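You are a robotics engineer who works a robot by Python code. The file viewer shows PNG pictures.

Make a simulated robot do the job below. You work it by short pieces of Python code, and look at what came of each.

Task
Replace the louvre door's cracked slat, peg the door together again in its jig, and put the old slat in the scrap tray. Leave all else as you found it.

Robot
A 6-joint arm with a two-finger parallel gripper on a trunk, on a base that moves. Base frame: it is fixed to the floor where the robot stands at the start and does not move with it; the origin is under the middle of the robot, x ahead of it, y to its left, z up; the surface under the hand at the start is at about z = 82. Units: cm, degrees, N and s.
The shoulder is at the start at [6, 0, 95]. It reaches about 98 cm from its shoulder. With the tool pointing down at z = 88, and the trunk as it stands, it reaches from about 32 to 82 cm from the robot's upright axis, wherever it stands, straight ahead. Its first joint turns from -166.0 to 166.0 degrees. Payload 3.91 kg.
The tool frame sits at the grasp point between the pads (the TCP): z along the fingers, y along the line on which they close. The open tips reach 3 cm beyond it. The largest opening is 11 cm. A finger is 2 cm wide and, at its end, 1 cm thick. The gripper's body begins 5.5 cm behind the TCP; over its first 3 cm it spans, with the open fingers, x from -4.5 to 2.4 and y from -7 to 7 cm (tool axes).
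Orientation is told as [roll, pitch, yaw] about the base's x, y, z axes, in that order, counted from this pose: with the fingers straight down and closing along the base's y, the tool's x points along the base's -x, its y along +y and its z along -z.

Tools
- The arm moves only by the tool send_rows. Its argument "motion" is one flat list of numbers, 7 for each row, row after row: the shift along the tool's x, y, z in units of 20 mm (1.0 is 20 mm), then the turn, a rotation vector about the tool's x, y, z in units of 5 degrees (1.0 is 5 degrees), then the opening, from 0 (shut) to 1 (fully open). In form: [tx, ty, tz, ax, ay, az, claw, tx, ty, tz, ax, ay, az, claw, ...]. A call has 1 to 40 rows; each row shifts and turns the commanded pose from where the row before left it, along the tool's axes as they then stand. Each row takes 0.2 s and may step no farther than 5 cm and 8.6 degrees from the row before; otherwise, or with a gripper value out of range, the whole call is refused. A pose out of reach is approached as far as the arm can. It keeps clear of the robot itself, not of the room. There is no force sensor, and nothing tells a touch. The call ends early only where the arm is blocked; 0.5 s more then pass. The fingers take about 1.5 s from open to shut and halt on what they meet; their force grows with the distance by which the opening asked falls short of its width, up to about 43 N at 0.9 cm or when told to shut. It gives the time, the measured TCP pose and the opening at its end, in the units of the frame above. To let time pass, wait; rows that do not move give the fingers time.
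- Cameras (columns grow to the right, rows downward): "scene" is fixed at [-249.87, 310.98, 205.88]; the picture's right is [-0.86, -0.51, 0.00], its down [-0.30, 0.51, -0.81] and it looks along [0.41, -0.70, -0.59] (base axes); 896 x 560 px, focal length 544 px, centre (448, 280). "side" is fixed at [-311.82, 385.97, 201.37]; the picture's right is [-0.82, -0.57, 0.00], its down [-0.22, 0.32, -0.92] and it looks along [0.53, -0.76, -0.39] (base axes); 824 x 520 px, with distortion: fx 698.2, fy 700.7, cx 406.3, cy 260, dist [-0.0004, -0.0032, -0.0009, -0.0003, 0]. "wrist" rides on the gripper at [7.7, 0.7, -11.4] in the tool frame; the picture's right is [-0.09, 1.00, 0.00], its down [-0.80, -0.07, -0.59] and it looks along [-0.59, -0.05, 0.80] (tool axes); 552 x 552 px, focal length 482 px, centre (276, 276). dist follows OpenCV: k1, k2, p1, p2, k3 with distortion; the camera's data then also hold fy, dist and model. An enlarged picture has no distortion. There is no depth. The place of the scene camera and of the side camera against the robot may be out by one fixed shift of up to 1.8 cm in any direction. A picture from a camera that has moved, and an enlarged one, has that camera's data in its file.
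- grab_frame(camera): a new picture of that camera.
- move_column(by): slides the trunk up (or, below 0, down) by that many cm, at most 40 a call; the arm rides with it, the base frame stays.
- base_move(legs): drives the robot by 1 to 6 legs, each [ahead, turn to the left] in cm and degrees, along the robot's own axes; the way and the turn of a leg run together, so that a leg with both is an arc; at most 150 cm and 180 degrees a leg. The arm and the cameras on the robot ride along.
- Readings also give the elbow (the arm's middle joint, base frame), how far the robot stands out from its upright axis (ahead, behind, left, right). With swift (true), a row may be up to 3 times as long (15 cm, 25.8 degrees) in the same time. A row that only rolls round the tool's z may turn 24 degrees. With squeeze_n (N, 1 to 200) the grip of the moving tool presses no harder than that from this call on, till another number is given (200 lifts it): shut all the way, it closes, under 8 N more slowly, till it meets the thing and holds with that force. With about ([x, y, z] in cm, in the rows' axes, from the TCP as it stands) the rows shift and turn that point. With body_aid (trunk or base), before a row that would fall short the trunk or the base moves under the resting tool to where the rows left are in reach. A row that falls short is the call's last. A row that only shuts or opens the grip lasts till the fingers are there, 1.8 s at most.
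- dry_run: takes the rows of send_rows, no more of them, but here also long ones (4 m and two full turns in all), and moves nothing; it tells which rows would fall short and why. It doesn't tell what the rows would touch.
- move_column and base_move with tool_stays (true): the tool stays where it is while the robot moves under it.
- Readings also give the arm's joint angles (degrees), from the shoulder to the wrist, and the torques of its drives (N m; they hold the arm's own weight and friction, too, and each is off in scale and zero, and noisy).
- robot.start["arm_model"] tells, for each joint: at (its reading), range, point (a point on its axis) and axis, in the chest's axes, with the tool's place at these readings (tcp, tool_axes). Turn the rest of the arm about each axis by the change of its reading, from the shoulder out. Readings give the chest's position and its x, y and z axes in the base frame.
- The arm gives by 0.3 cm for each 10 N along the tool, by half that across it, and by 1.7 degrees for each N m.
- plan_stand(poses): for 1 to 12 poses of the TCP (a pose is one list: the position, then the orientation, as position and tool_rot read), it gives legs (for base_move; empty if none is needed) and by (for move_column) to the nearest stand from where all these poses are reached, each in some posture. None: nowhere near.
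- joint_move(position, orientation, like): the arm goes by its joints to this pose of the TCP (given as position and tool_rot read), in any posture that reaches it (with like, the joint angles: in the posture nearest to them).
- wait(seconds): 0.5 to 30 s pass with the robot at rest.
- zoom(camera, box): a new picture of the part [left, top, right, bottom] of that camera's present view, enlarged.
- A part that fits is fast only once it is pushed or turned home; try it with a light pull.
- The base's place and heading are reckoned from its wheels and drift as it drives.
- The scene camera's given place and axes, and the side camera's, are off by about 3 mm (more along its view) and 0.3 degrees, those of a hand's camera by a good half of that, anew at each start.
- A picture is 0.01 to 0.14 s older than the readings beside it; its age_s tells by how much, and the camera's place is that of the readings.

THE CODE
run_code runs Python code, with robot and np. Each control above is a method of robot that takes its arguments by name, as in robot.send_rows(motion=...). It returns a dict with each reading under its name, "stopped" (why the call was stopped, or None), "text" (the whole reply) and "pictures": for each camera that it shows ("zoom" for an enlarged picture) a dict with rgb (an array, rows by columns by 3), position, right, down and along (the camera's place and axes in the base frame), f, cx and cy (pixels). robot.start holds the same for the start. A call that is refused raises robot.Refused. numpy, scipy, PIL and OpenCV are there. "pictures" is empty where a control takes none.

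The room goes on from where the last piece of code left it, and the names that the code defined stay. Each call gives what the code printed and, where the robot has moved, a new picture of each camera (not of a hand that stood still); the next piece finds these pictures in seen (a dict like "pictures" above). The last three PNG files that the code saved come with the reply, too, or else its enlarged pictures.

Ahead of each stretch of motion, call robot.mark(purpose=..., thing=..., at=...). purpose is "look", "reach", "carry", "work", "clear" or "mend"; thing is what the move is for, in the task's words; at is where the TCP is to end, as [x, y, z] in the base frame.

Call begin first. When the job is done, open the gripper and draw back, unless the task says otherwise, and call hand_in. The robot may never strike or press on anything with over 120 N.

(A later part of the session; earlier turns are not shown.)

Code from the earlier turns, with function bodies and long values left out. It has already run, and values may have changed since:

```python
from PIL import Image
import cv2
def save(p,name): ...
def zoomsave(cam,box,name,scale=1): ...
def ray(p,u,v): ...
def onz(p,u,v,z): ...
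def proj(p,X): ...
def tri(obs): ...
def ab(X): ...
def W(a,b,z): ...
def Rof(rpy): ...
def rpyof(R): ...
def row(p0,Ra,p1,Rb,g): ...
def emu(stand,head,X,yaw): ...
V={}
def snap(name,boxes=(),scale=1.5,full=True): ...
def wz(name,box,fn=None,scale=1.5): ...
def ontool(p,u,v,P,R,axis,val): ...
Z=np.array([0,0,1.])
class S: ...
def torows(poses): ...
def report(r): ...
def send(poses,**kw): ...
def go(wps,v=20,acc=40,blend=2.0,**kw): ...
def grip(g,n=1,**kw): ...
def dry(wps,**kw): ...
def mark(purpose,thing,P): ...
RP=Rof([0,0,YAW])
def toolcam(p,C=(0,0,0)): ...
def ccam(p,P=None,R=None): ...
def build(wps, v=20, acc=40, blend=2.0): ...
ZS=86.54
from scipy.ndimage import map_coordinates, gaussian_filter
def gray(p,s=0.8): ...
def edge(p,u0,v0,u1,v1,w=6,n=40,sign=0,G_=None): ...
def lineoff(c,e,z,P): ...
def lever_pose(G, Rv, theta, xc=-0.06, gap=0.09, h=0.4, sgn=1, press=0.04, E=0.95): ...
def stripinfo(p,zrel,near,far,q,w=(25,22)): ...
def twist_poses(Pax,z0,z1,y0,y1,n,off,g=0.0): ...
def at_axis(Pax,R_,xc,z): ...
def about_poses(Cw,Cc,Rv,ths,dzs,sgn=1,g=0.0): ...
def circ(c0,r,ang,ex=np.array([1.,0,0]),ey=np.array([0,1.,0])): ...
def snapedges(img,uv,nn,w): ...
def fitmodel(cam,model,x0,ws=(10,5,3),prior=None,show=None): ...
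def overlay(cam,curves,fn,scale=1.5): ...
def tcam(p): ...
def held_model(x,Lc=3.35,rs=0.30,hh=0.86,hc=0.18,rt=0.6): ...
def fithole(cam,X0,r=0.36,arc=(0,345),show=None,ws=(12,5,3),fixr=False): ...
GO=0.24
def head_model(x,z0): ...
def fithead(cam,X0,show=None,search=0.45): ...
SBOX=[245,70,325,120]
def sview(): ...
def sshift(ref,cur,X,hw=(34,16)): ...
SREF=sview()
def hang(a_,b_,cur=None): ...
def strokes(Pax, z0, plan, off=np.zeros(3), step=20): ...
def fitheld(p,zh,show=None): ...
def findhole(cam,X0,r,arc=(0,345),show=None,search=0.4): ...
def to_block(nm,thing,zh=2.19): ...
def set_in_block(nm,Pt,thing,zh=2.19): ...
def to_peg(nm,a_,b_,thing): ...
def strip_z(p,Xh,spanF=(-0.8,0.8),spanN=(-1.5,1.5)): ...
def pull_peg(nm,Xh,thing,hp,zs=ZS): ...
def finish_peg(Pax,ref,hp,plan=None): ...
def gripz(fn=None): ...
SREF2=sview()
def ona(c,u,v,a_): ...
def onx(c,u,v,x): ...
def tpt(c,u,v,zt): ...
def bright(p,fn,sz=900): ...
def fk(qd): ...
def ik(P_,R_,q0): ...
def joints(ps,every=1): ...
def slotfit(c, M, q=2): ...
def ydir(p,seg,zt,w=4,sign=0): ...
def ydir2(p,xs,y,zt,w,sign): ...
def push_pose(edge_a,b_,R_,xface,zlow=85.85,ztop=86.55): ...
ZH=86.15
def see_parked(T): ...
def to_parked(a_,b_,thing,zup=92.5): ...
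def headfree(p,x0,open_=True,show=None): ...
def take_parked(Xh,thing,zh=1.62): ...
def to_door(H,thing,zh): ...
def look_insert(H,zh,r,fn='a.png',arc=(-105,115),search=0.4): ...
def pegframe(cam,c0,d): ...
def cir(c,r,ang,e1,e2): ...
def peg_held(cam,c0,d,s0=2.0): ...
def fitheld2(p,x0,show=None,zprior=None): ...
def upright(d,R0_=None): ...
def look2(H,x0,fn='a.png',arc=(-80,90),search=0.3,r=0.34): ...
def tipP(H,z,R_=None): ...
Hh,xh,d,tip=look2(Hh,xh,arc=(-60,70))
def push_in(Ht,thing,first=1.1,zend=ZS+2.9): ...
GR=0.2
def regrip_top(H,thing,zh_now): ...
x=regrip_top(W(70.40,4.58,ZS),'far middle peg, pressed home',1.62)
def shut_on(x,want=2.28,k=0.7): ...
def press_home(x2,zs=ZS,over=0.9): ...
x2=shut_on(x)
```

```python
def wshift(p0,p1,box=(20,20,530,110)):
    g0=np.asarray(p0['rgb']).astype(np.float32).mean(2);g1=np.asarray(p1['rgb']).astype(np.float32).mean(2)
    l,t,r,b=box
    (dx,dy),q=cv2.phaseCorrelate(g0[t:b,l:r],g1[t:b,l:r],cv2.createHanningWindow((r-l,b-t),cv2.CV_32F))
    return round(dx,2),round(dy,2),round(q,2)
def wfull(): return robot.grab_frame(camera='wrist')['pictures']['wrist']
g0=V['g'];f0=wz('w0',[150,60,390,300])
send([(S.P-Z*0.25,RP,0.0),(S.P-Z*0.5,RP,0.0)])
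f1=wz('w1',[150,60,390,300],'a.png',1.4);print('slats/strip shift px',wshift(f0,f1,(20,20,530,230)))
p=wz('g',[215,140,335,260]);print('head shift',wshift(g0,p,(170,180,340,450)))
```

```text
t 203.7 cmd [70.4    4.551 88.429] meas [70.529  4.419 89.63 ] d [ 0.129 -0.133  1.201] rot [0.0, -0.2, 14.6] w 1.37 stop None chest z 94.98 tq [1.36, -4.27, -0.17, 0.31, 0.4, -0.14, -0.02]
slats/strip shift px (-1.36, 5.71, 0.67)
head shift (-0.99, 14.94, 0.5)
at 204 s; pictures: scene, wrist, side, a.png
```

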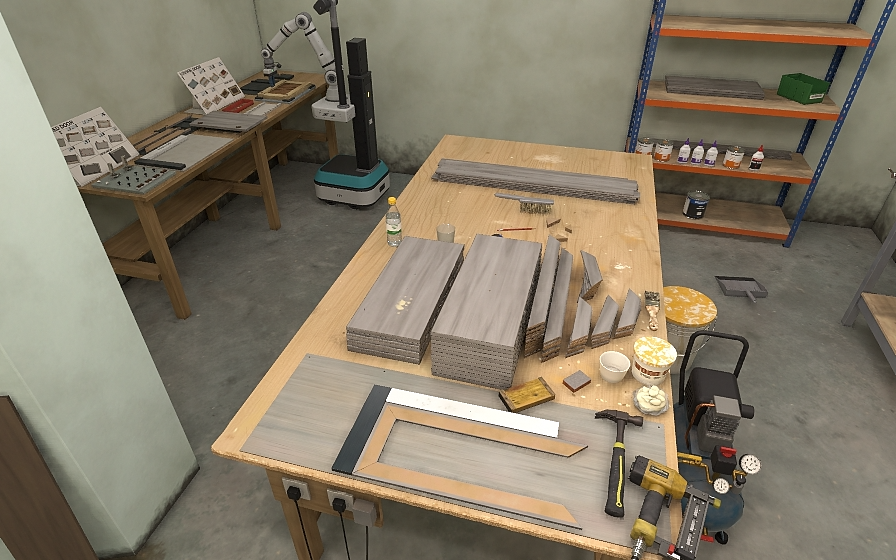

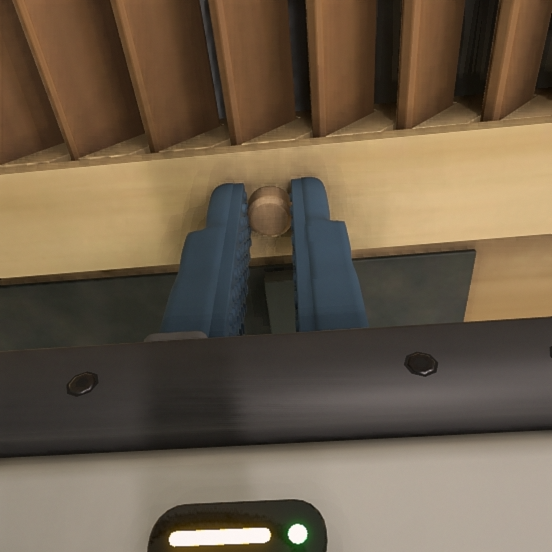

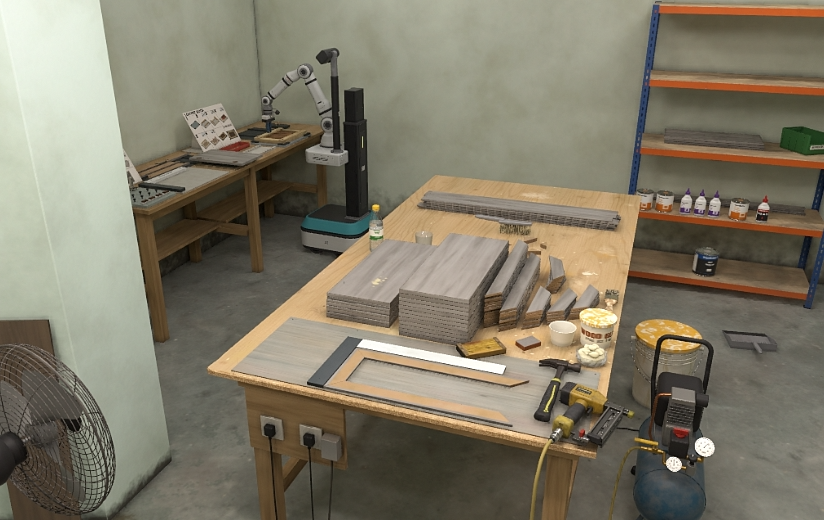

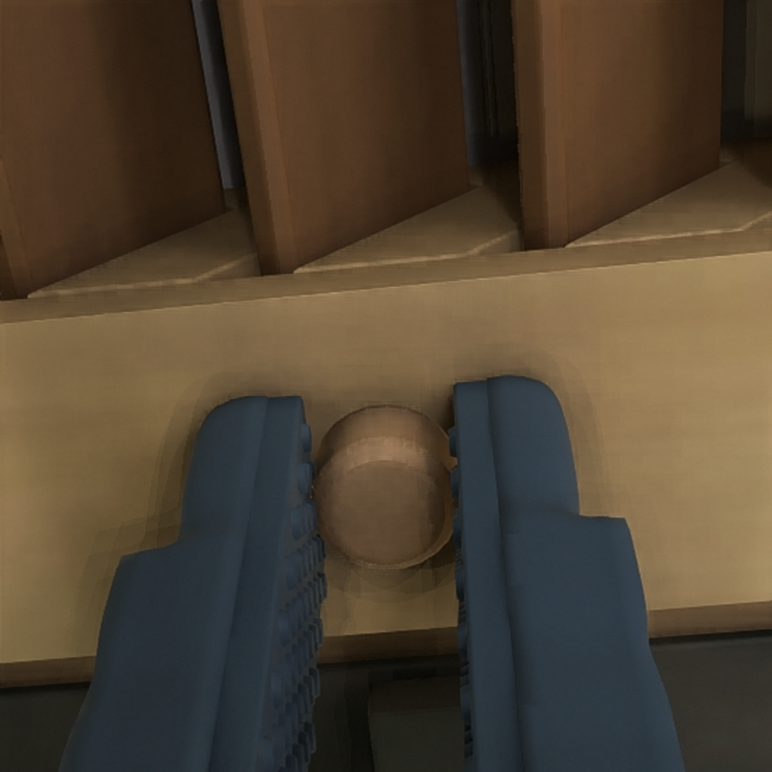

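```python
def light_pull(thing,up=0.22):
    zm=S.last['position'][2]+0.05
    fa=wz('w0',[150,60,390,300]);ga=wz('g',[215,140,335,260])
    mark('work',thing,np.r_[S.P[:2],zm+up])
    send([(np.r_[S.P[:2],z],RP,0.0) for z in (0.5*(S.P[2]+zm),zm,zm+up)])
    fb=wz('w1',[150,60,390,300],'b.png',1.2);gb=wz('g',[215,140,335,260])
    s1=wshift(fa,fb,(20,20,530,230));s2=wshift(ga,gb,(170,180,340,450))
    rel=(s1[1]/2.3-s2[1]/4.6*0.85)/12.0
    print('strip px',s1,'head px',s2,'head rose against strip by about',round(-rel,3),'cm')
    return rel
rel=light_pull('far middle peg, light pull')
```

```text
t 205.3 cmd [70.4    4.551 89.9  ] meas [70.631  4.609 89.92 ] d [0.231 0.058 0.02 ] rot [-0.1, 0.0, 14.6] w 1.35 stop None chest z 95.04 tq [1.04, -15.59, 0.04, -7.99, 0.11, -0.65, 0.04]
strip px (0.13, -2.54, 0.62) head px (0.03, -0.45, 0.72) head rose against strip by about 0.085 cm
at 205 s; pictures: scene, wrist, side, b.png
```

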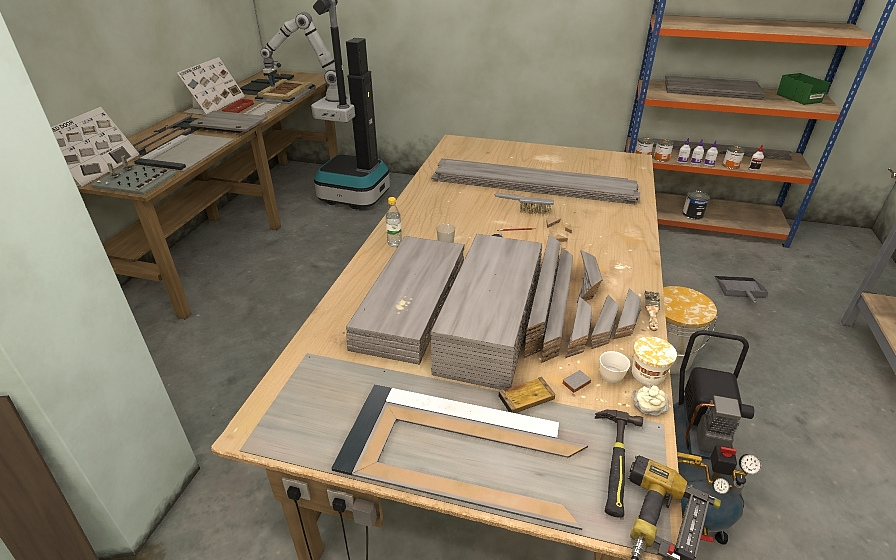

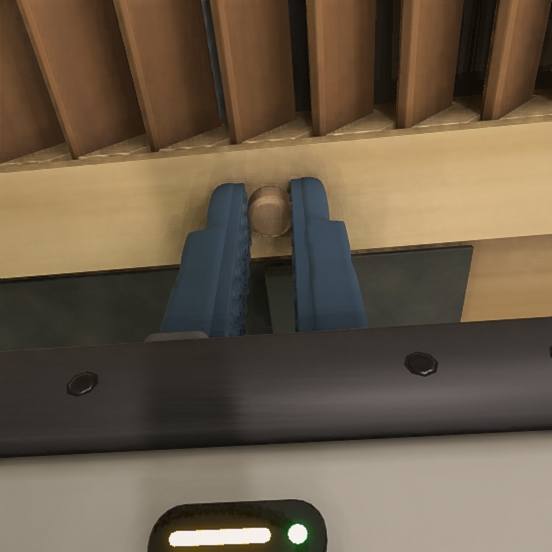

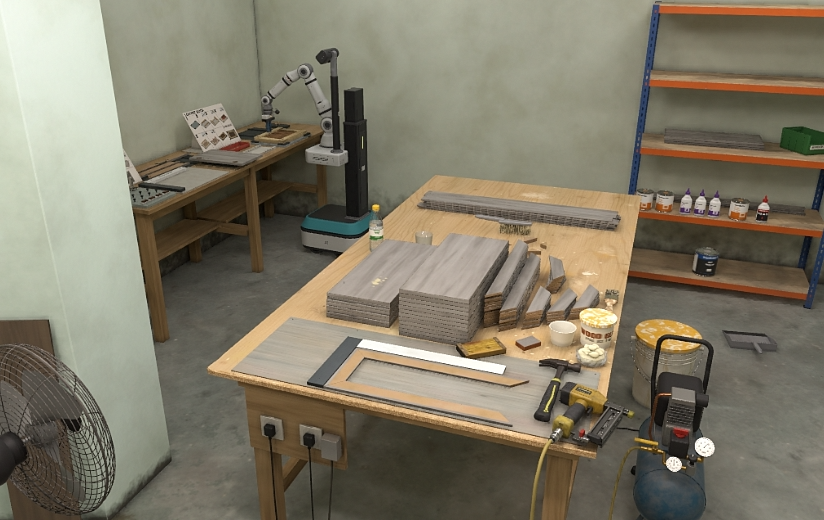

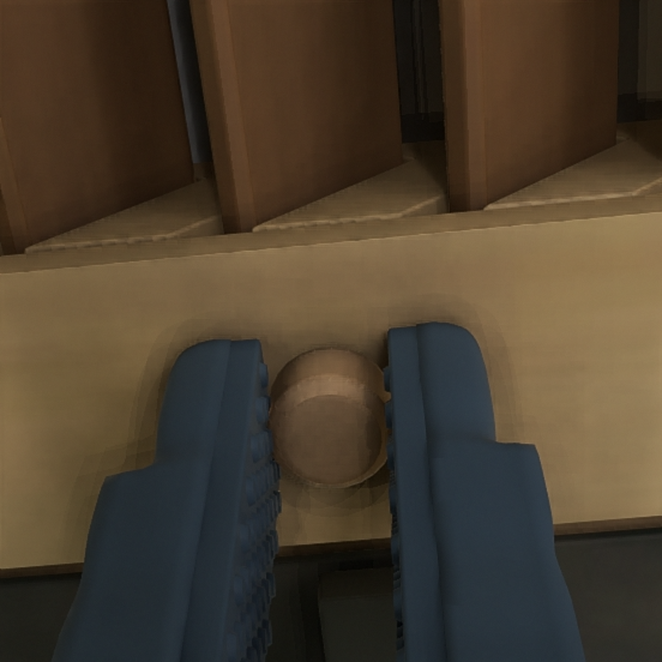

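```python
def seat_and_leave(thing,zm,over=0.8):
    send([(np.r_[S.P[:2],z],RP,0.0) for z in (zm-over*0.5,zm-over)])
    fc=wz('w2',[150,60,390,300]);gc=wz('g2',[215,140,335,260])
    print('vs. first press: strip',wshift(V['w0'],fc,(20,20,530,230)))
    mark('clear',thing,np.r_[S.P[:2],92.5])
    send([(np.r_[S.P[:2],zm-0.25],RP,0.0),(np.r_[S.P[:2],zm-0.1],RP,GO)])
seat_and_leave('far middle peg',89.68)
Xh=to_parked(84.33,-29.62,'peg for the near middle hole')
zoomsave('side',[270,118,300,137],'c.png',1.2)
```

```text
t 206.0 cmd [70.4    4.551 88.88 ] meas [70.589  4.568 89.52 ] d [0.189 0.017 0.64 ] rot [0.1, -0.4, 14.6] w 1.35 stop None chest z 95.07 tq [1.4, -10.7, -0.02, -3.27, 0.15, 0.22, 0.02]
vs. first press: strip (0.04, -2.18, 0.7)
t 207.7 cmd [70.4    4.551 89.58 ] meas [70.626  4.435 89.6  ] d [ 0.226 -0.117  0.02 ] rot [0.1, 0.1, 14.6] w 2.65 stop None chest z 95.04 tq [1.31, -13.56, -0.08, -4.97, 0.27, -0.01, -0.01]
t 211.1 cmd [ 84.33 -29.62  90.  ] meas [ 84.516 -29.769  89.91 ] d [ 0.186 -0.149 -0.09 ] rot [0.1, 0.2, 14.5] w 2.65 stop None chest z 95.04 tq [1.25, -20.83, -0.14, -5.91, 0.16, 0.02, 0.02]
head [ 84.304 -29.499  86.15 ] 0.5
at 211 s; pictures: scene, wrist, side, a.png, c.png
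```

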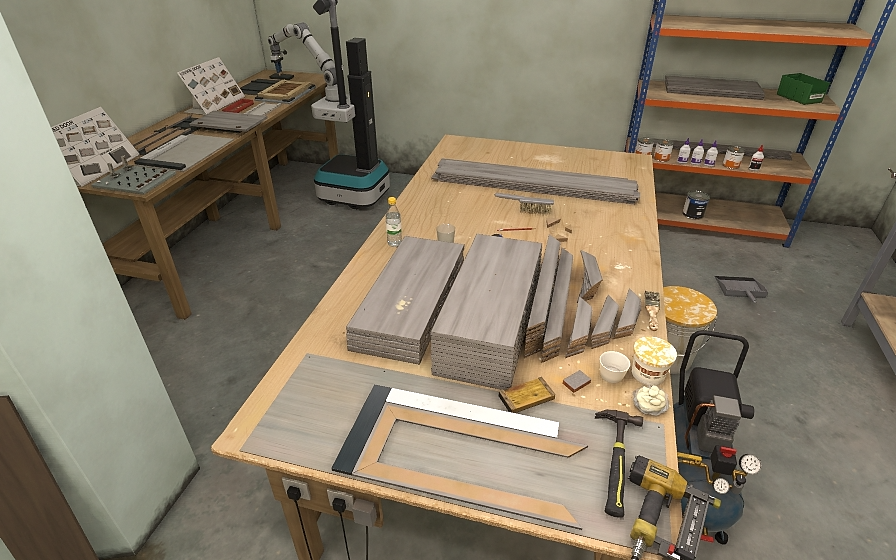

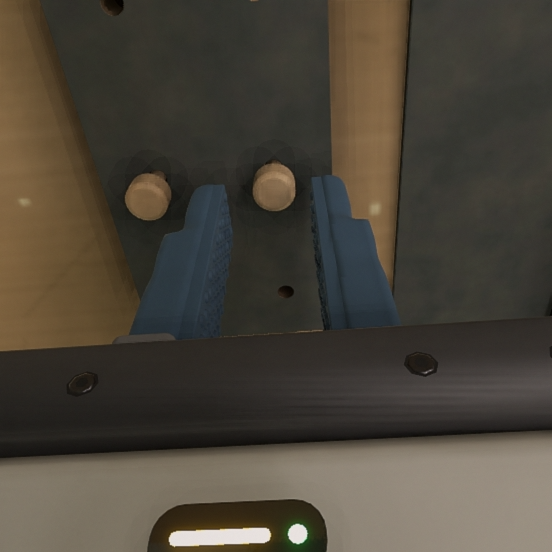

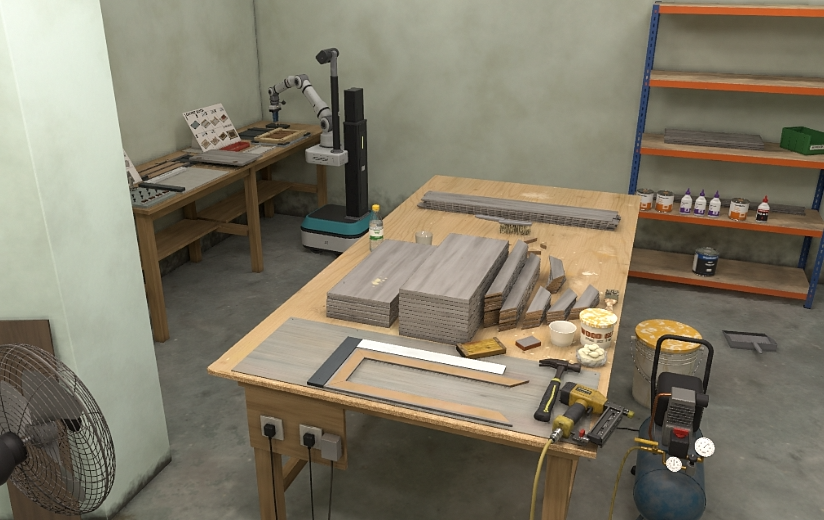

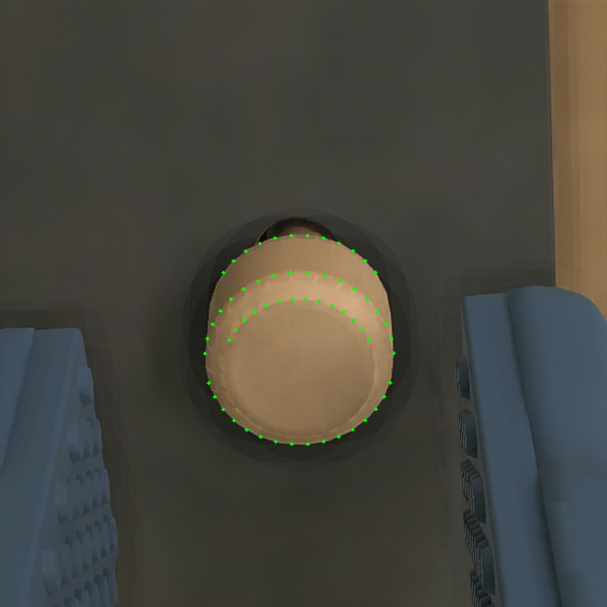

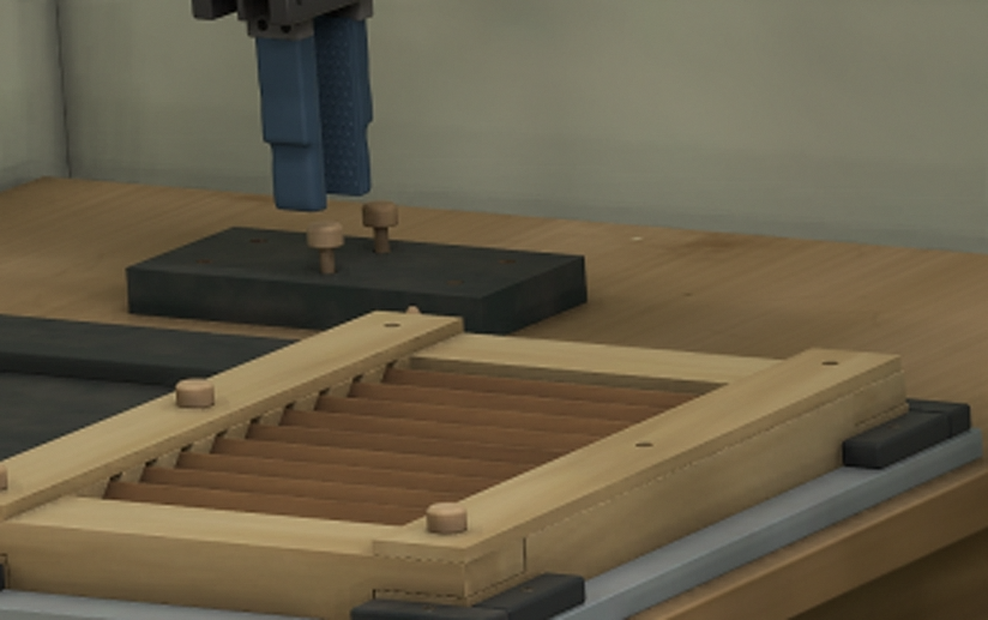

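```python
cur=sview();print(SBOX)
ims=[np.asarray(q['rgb']).astype(np.uint8) for q in (SREF,SREF2,cur)]
Image.fromarray(np.vstack(ims)).save('a.png')
for k in ['s1','s2','s3','s4']: print(k,np.asarray(V[k]['rgb']).shape,V[k]['f'],V[k]['position'])
print(robot.start['pictures'].keys())
```

```text
[245, 70, 325, 120]
s1 (552, 552, 3) 1926.3 [ 59.65  21.15 103.02]
s2 (552, 552, 3) 1926.3 [ 59.65  21.15 103.02]
s3 (552, 552, 3) 1926.3 [ 59.65  21.15 103.02]
s4 (552, 552, 3) 1155.8 [ 59.65  21.15 103.02]
dict_keys(['scene', 'wrist', 'side'])
at 211 s; pictures: a.png
```

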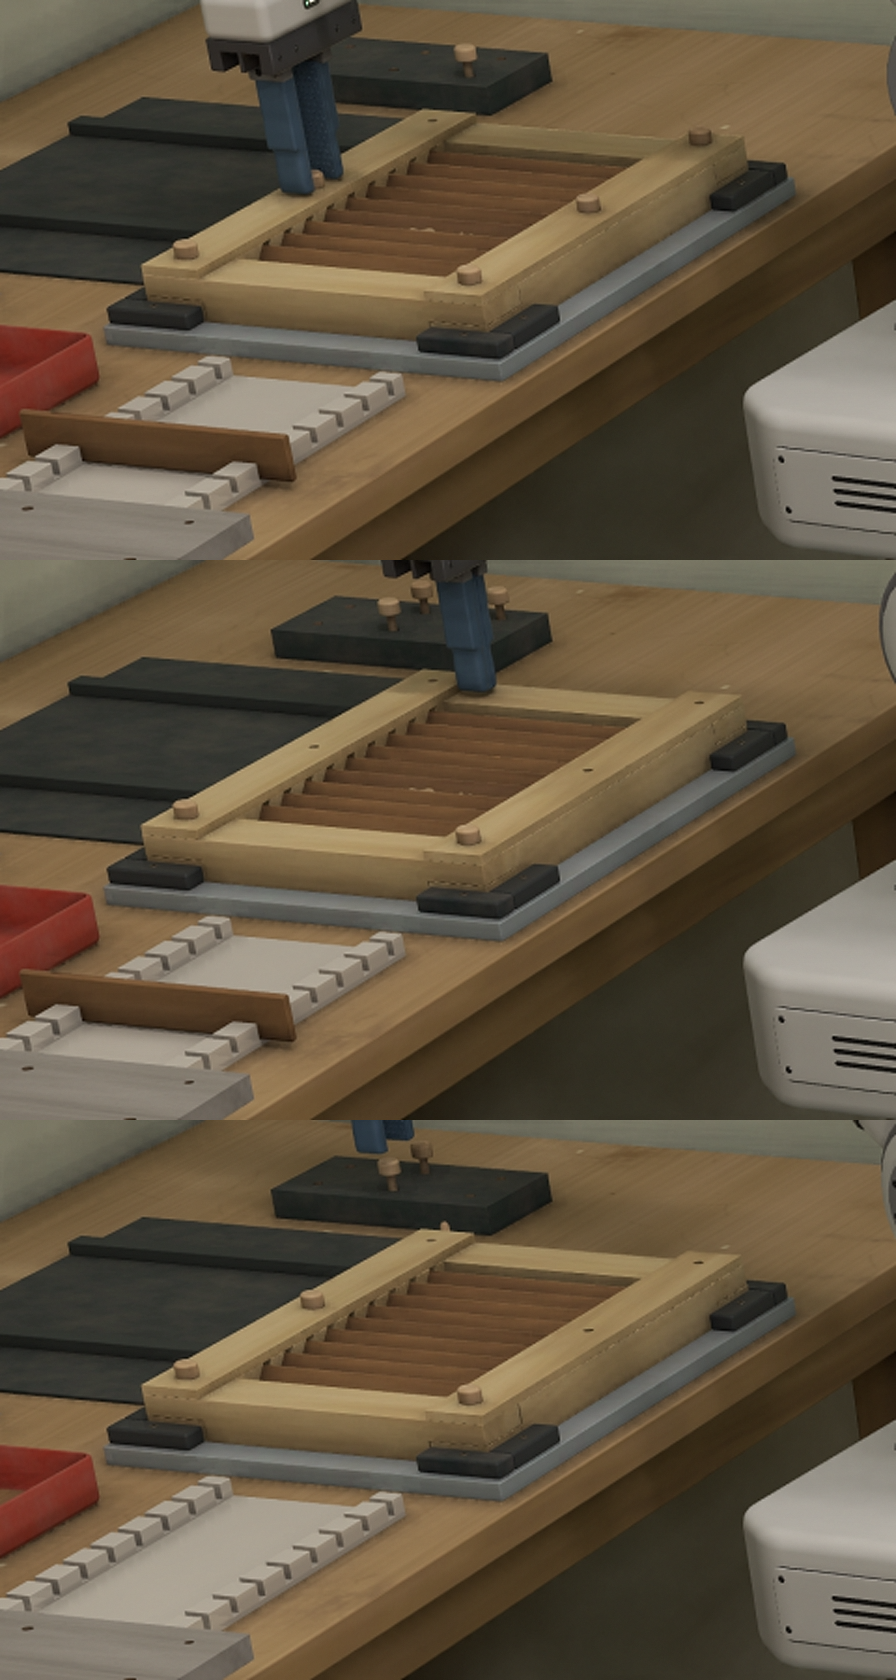

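```python
def tmatch(p0,uv0,p1,uv1,hw=(15,13),rng=4):
    f=lambda p:(lambda g:g-cv2.GaussianBlur(g,(0,0),8))(cv2.GaussianBlur(np.asarray(p['rgb']).astype(np.float32),(0,0),0.8))
    g0,g1=f(p0),f(p1)
    yy,xx=np.mgrid[-hw[1]:hw[1]+1,-hw[0]:hw[0]+1]
    sm=lambda g,u,v:np.concatenate([map_coordinates(g[:,:,i],[yy+v,xx+u],order=3,prefilter=False).ravel() for i in range(3)])
    t=sm(g0,*uv0)
    from scipy.optimize import minimize
    b=max(((np.corrcoef(t,sm(g1,uv1[0]+a_,uv1[1]+b_))[0,1],a_,b_) for a_ in range(-rng,rng+1) for b_ in range(-rng,rng+1)))
    r=minimize(lambda x:-np.corrcoef(t,sm(g1,uv1[0]+x[0],uv1[1]+x[1]))[0,1],b[1:],method='Nelder-Mead',options=dict(xatol=0.02,initial_simplex=np.array(b[1:])+np.array([[0,0],[.5,0],[0,.5]])))
    return (np.array(uv1)+r.x).round(2),round(-r.fun,2)
print('hole NM->FM in SREF2',tmatch(SREF2,(588,210),SREF2,(314,187),(9,6)))
print('head NM(ref)->FM(now)',tmatch(SREF,(588,203),cur,(313,180)))
print('FL',tmatch(SREF,(186,249),cur,(186,249)),'NL',tmatch(SREF,(469,275),cur,(469,275)))
print('px per cm z',proj(cur,W(70,4,87.5))-proj(cur,W(70,4,86.5)))
```

```text
hole NM->FM in SREF2 (array([314.21, 186.38]), np.float64(0.96))
head NM(ref)->FM(now) (array([312.61, 179.45]), np.float64(0.93))
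FL (array([186.73, 248.82]), np.float64(1.0)) NL (array([469.62, 274.83]), np.float64(1.0))
px per cm z [ -2.791 -15.465]
at 211 s; pictures: none, as the robot has not moved
```

```python
def take_parked(Xh,thing,zh=1.7):
    G=np.r_[Xh[:2],ZH+zh]
    mark('reach',thing,G)
    go([dict(P=G+[0,0,1.0],v=4),dict(P=G,v=4)],blend=0.5)
    p=wz('h',[206,150,344,288]);sh=[];cw=ccam(p);X2,rms=fithead(cw,np.r_[G[:2],ZH],None,0.36);o=S.R.T@(X2-S.P)
    x,rms2=headfree(p,o,True,sh);print('head',ab(X2),rms,o,'free',x,rms2);overlay(cw,sh,'b.png',0.9)
    assert np.abs(x[:2]).max()<0.33 and x[2]<1.98
    Pc=S.P+S.R@[0,0.7*x[1],0]
    send(([(Pc,RP,GO)] if abs(x[1])>0.12 else [])+[(Pc,RP,0.0)]*3)
    p=wz('g',[215,160,335,280]);sh=[];x,rms=headfree(p,[x[0],0,x[2]],False,sh);print('held',x,rms);overlay(tcam(p),sh,'c.png',1.0)
    assert 1.32<S.last['width']<1.5 and x[2]<2.0 and abs(x[0])<0.3, S.last['width']
    return x
def to_door(H,thing,xg):
    zh=xg[2];zt=ZS+zh+3.7;T=np.r_[H[:2],zt+0.9];P0_=S.P.copy()
    mark('carry',thing,np.r_[H[:2],ZS+3.0])
    go([dict(P=np.r_[P0_[:2],90.0],v=7,blend=0.2),dict(P=np.r_[P0_[:2],94.4],blend=1.9,v=15),dict(P=np.r_[T[:2],94.8],blend=1.4),dict(P=T,v=6)],v=22,acc=25)
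    assert S.last['width']>1.2
    p=wz('li',[210,135,335,260]);x,tp,rms=fitheld(p,zh)
    return look2(np.r_[H[:2],ZS],[x[0],x[1],zh,x[2],x[3]],arc=(-100,110),search=0.4)
xg=take_parked(Xh,'peg for the near middle hole')
Hh,xh,d,tip=to_door(W(50.58,4.53,ZS),'peg, into the near middle hole',xg)
```

```text
t 212.1 cmd [ 84.304 -29.499  87.85 ] meas [ 84.475 -29.531  87.67 ] d [ 0.171 -0.032 -0.18 ] rot [0.1, 0.2, 14.6] w 2.65 stop None chest z 95.05 tq [1.89, -20.17, 0.01, -6.07, 0.19, 0.01, -0.03]
head [ 84.401 -29.563  86.15 ] 0.4539577091791234 [-0.098 -0.064  1.7  ] free [-0.097 -0.065  1.699] 0.4604438782268298
t 213.3 cmd [ 84.304 -29.544  87.85 ] meas [ 84.538 -29.527  87.76 ] d [ 0.234  0.018 -0.09 ] rot [0.1, 0.2, 14.5] w 1.35 stop None chest z 95.04 tq [1.33, -20.58, 0.11, -5.94, 0.24, 0.08, -0.01]
held [-0.037 -0.011  1.716] 0.6232537835599197
t 217.5 cmd [50.58   4.53  92.856] meas [50.729  4.544 93.1  ] d [0.149 0.014 0.244] rot [0.1, 0.2, 14.5] w 1.35 stop None chest z 95.05 tq [1.52, -3.97, -0.21, -4.81, 0.27, 0.05, -0.01]
held [-0.051 -0.013  1.716  0.027  0.007] 0.26 tip [50.532  4.544 87.441] hole [50.362  4.512 86.54 ] 0.25 corr [-0.17  -0.032]
at 218 s; pictures: scene, wrist, side, b.png, c.png, a.png
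```

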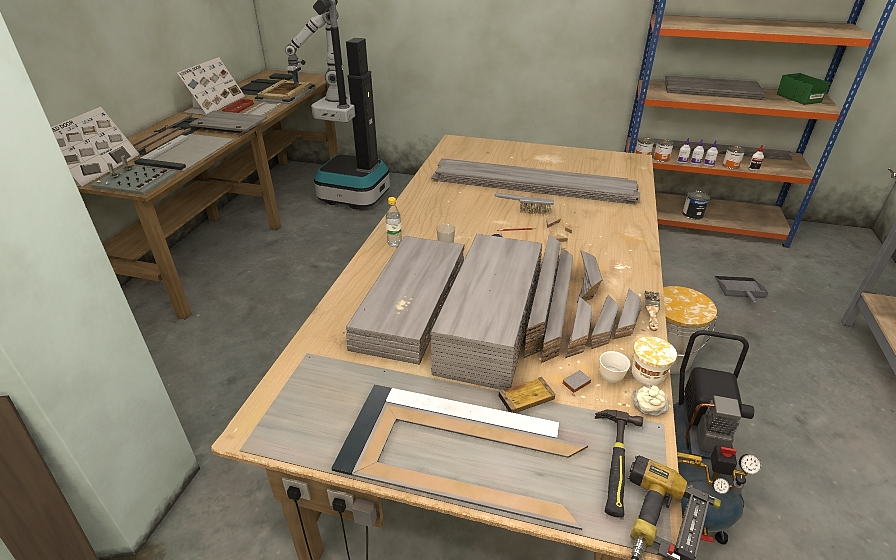

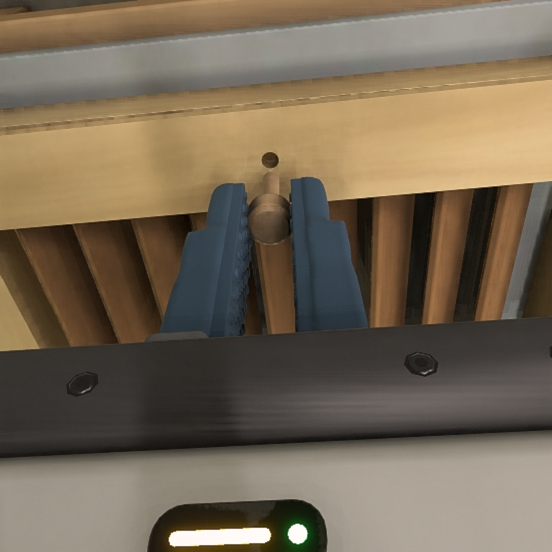

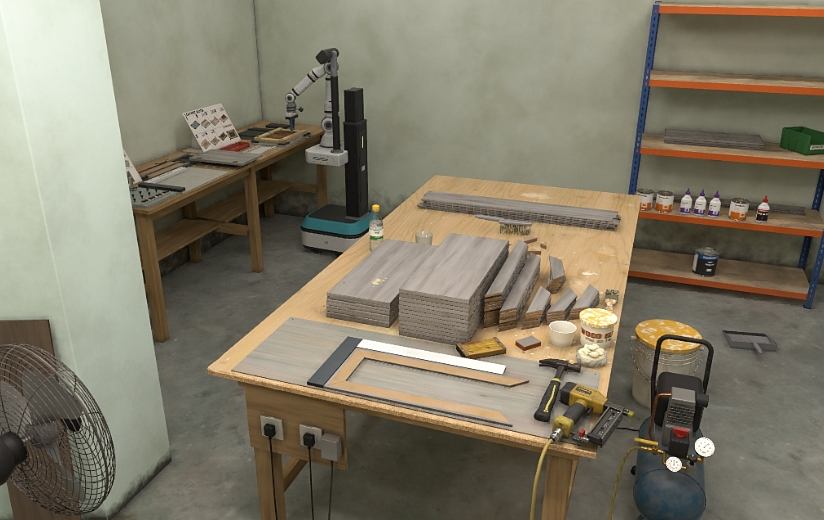

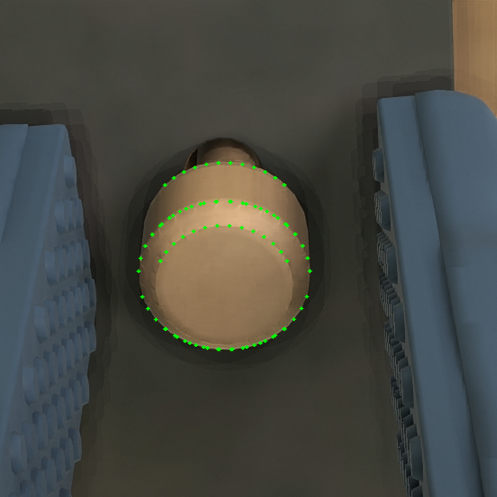

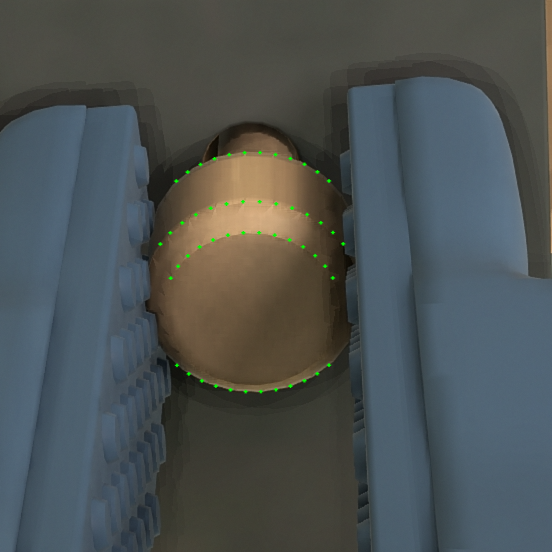

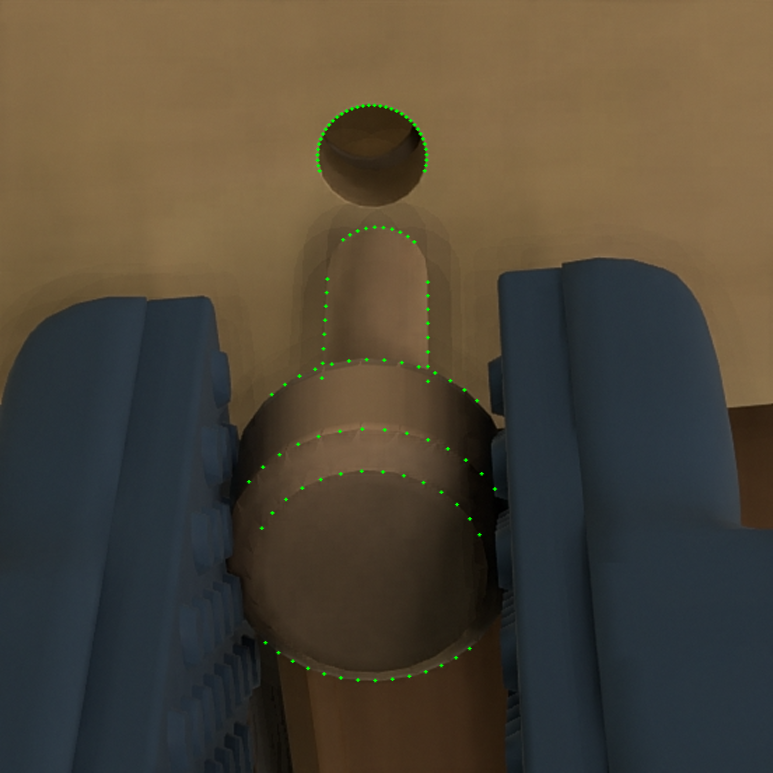

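```python
def to_mouth(Ht,z=0.18):
    RU=upright(d)
    P1=np.r_[Ht[:2],ZS+z]-RU@tip
    go([dict(P=P1,R=RU)],v=2.0)
    dz=S.last['position'][2]+0.05-S.P[2]
    Hh,x_,d_,t_=look2(np.r_[Ht[:2],ZS-dz],xh,arc=(-65,75))
    print('dz',dz)
    return Hh,x_,d_,t_
Hh,xh,d,tip=to_mouth(W(50.5,4.52,ZS))
```

```text
t 218.4 cmd [50.403  4.546 92.134] meas [50.486  4.567 92.19 ] d [0.083 0.021 0.056] rot [-0.5, -1.2, 14.7] w 1.35 stop None chest z 95.04 tq [1.08, -4.43, 0.09, -4.85, 0.15, 0.01, 0.02]
held [-0.05  -0.013  1.716  0.027  0.007] 0.25 tip [50.499  4.518 86.72 ] hole [50.459  4.516 86.434] 0.08 corr [-0.04  -0.002]
dz 0.10644051546863409
at 218 s; pictures: scene, wrist, side, a.png
```

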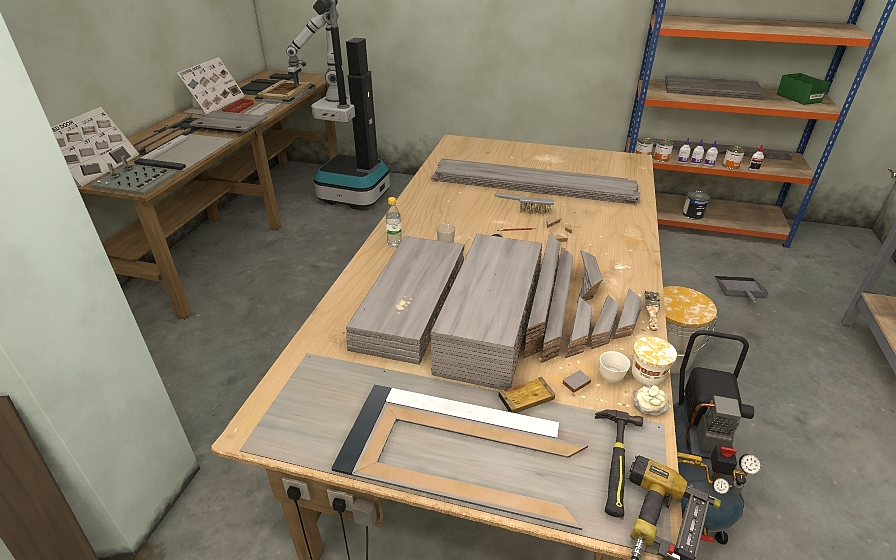

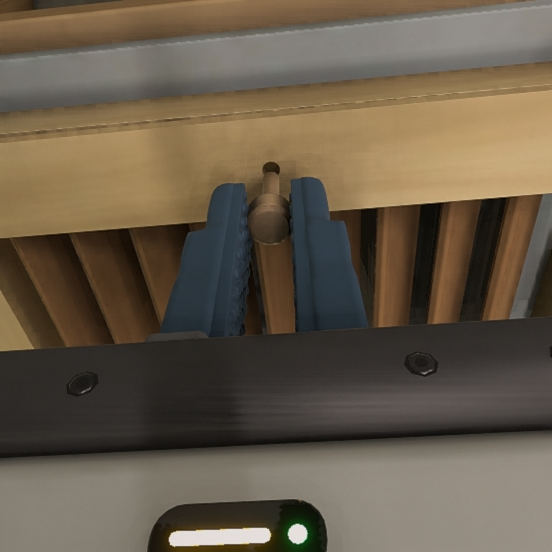

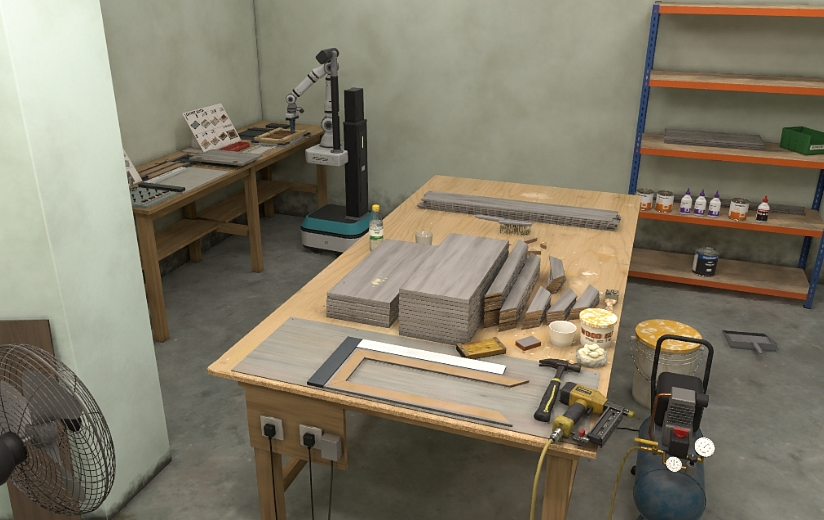

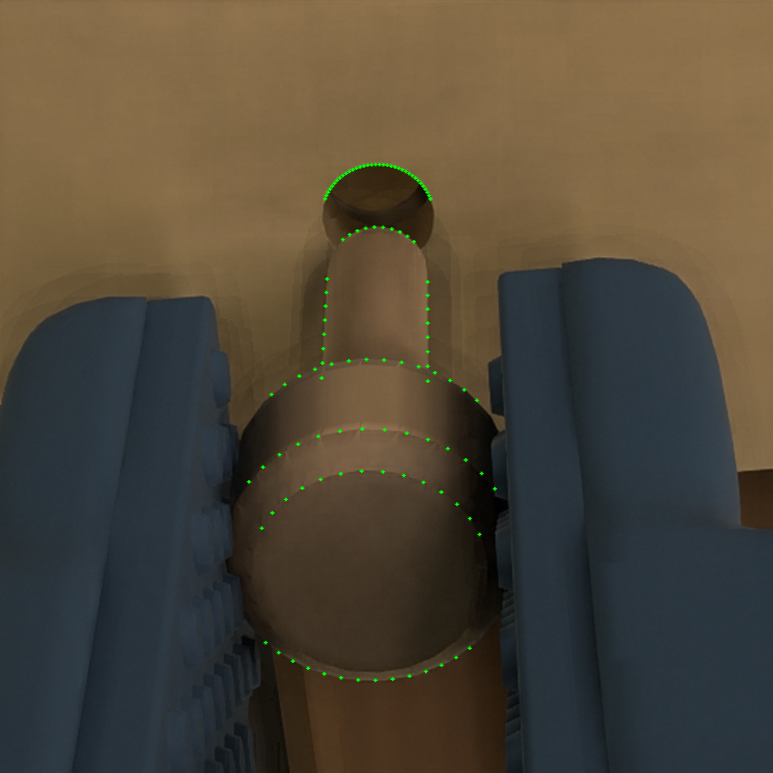

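```python
ok=push_in(W(50.45,4.52,ZS),'peg, into the near middle hole',zend=ZS+2.75)
print(ok)
def regrip_top(H,thing,zh_now,want=2.2):
    zm=S.last['position'][2]+0.05;ztop=zm-zh_now
    G=np.r_[H[:2],ztop+want]
    mark('work',thing,np.r_[H[:2],ZS+3.2])
    Ru=S.R.copy();Pu=np.r_[S.P[:2],zm-0.15]
    send([(Pu,Ru,GR),(G,RP,GR)])
    p=wz('h',[206,140,344,278]);sh=[];cw=ccam(p);X2,rms=fithead(cw,np.r_[G[:2],ztop],None,0.3);o=S.R.T@(X2-S.P)
    x,rms2=headfree(p,o,True,sh);print('head',ab(X2),rms,o,'free',x,rms2);overlay(cw,sh,'c.png',0.9)
    return x
if ok and S.last['position'][2]<90.2: x=regrip_top(W(50.47,4.52,ZS),'near middle peg, pressed home',xh[2])
```

```text
t 219.7 cmd [50.355  4.548 90.854] meas [50.534  4.513 90.92 ] d [ 0.179 -0.035  0.066] rot [-0.6, -1.2, 14.6] w 1.35 stop None chest z 95.05 tq [0.98, -4.53, -0.08, -5.0, 0.09, -0.2, 0.06]
head [-0.064 -0.013  0.05   0.005] 0.27474494411856853 dz 0.06643903996329925
t 220.9 cmd [50.355  4.548 89.29 ] meas [50.663  4.53  89.72 ] d [ 0.308 -0.017  0.43 ] rot [-0.5, -1.4, 14.7] w 1.35 stop None chest z 94.92 tq [1.31, -2.32, -0.08, -3.38, 0.3, -0.85, -0.02]
True
t 221.9 cmd [50.47   4.52  90.254] meas [50.702  4.52  90.4  ] d [0.232 0.    0.146] rot [0.1, 0.3, 14.6] w 2.24 stop None chest z 95.01 tq [1.04, -4.68, 0.14, -4.68, 0.23, 0.03, 0.0]
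head [50.311  4.464 88.054] 1.080514059822995 [ 0.159 -0.056  2.2  ] free [ 0.08  -0.058  2.358] 0.48811381868570836
at 222 s; pictures: scene, wrist, side, b.png, a.png, c.png
```

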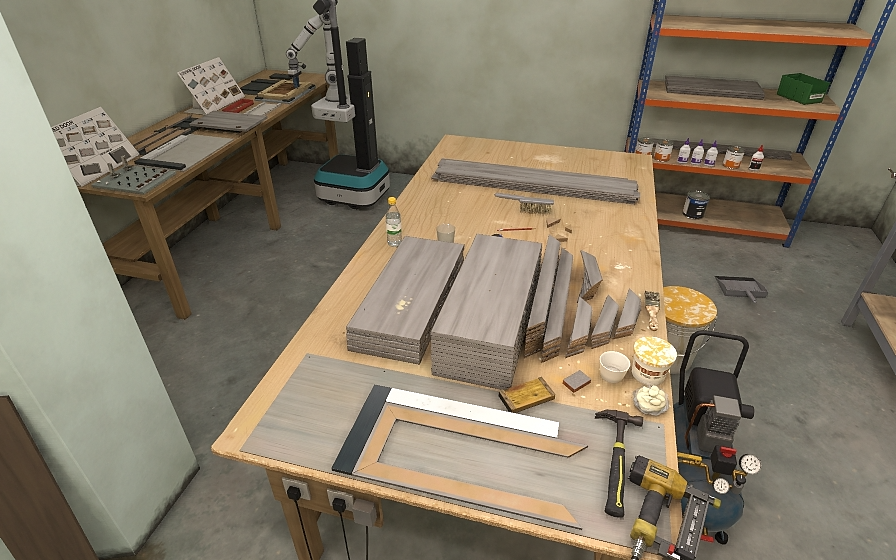

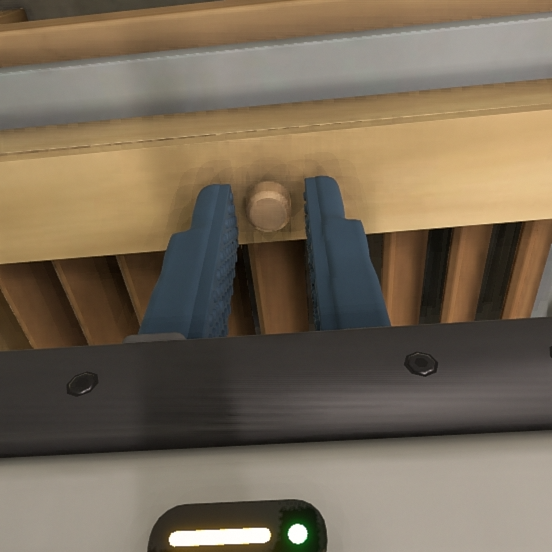

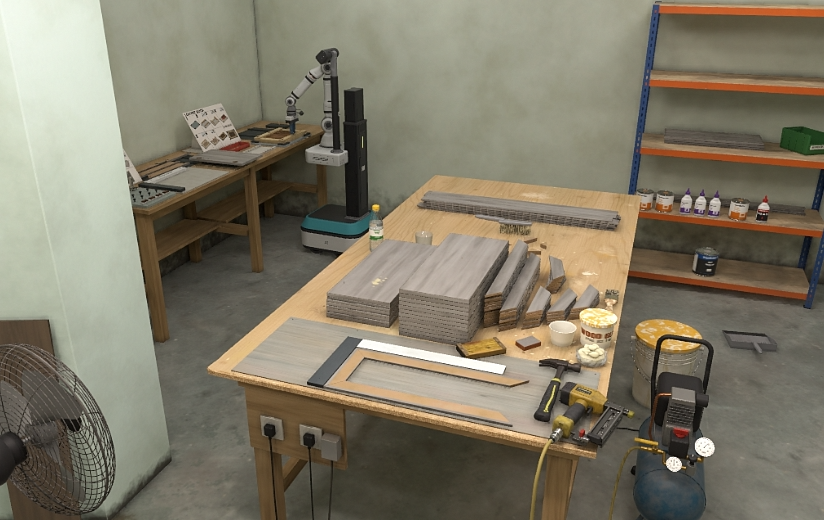

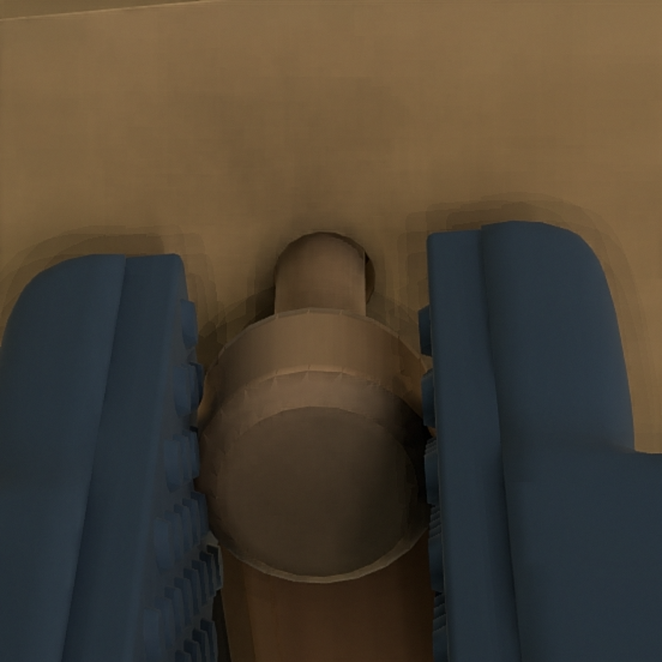

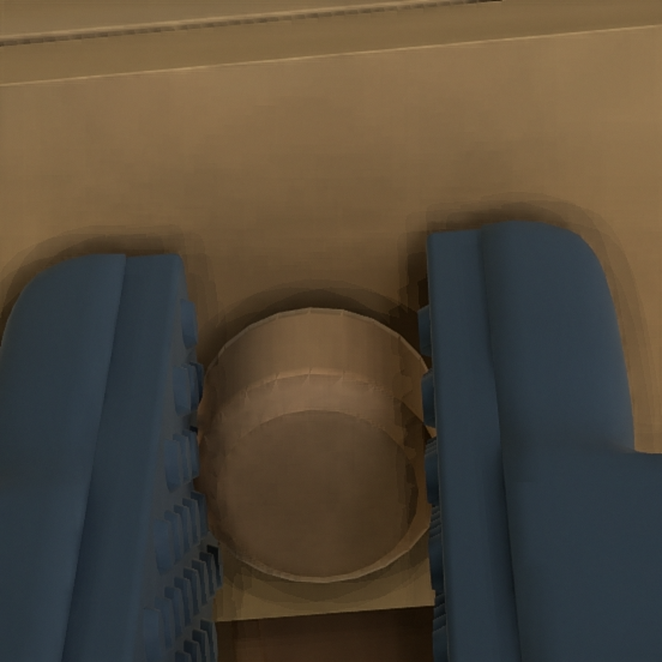

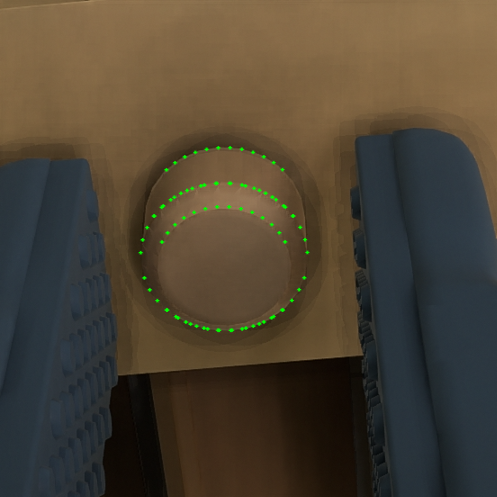

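```python
x2=shut_on(x,want=2.3)
x3=press_home(x2,over=1.2)
cur=sview();print('NM vs first',tmatch(SREF,(588,203),cur,(588,203)))
rel=light_pull('near middle peg, light pull',up=0.08)
```

```text
t 223.0 cmd [50.47   4.485 90.214] meas [50.693  4.409 90.37 ] d [ 0.223 -0.076  0.156] rot [0.1, 0.2, 14.6] w 1.34 stop None chest z 95.01 tq [1.21, -4.94, -0.05, -4.66, 0.21, 0.05, -0.01]
held [ 0.094 -0.011  2.361] 0.754714517513404
t 224.4 cmd [50.47   4.485 88.601] meas [50.725  4.411 89.56 ] d [ 0.255 -0.074  0.959] rot [0.0, 0.1, 14.6] w 1.35 stop None chest z 95.03 tq [1.83, -0.3, 0.05, -0.01, -0.34, -0.69, 0.04]
pressed [-0.164 -0.048  2.717] 1.608096959397129 head top by readings 86.8930191386994
NM vs first (array([579.4 , 206.71]), np.float64(0.6))
t 225.8 cmd [50.47   4.485 89.69 ] meas [50.767  4.493 89.5  ] d [ 0.297  0.008 -0.19 ] rot [0.1, 0.2, 14.6] w 1.34 stop None chest z 94.99 tq [1.34, -6.19, -0.11, -5.81, 0.28, 0.16, -0.04]
strip px (-80.71, 7.97, 0.06) head px (-0.25, 0.03, 0.85) head rose against strip by about -0.288 cm
at 226 s; pictures: scene, wrist, side, a.png, b.png
```

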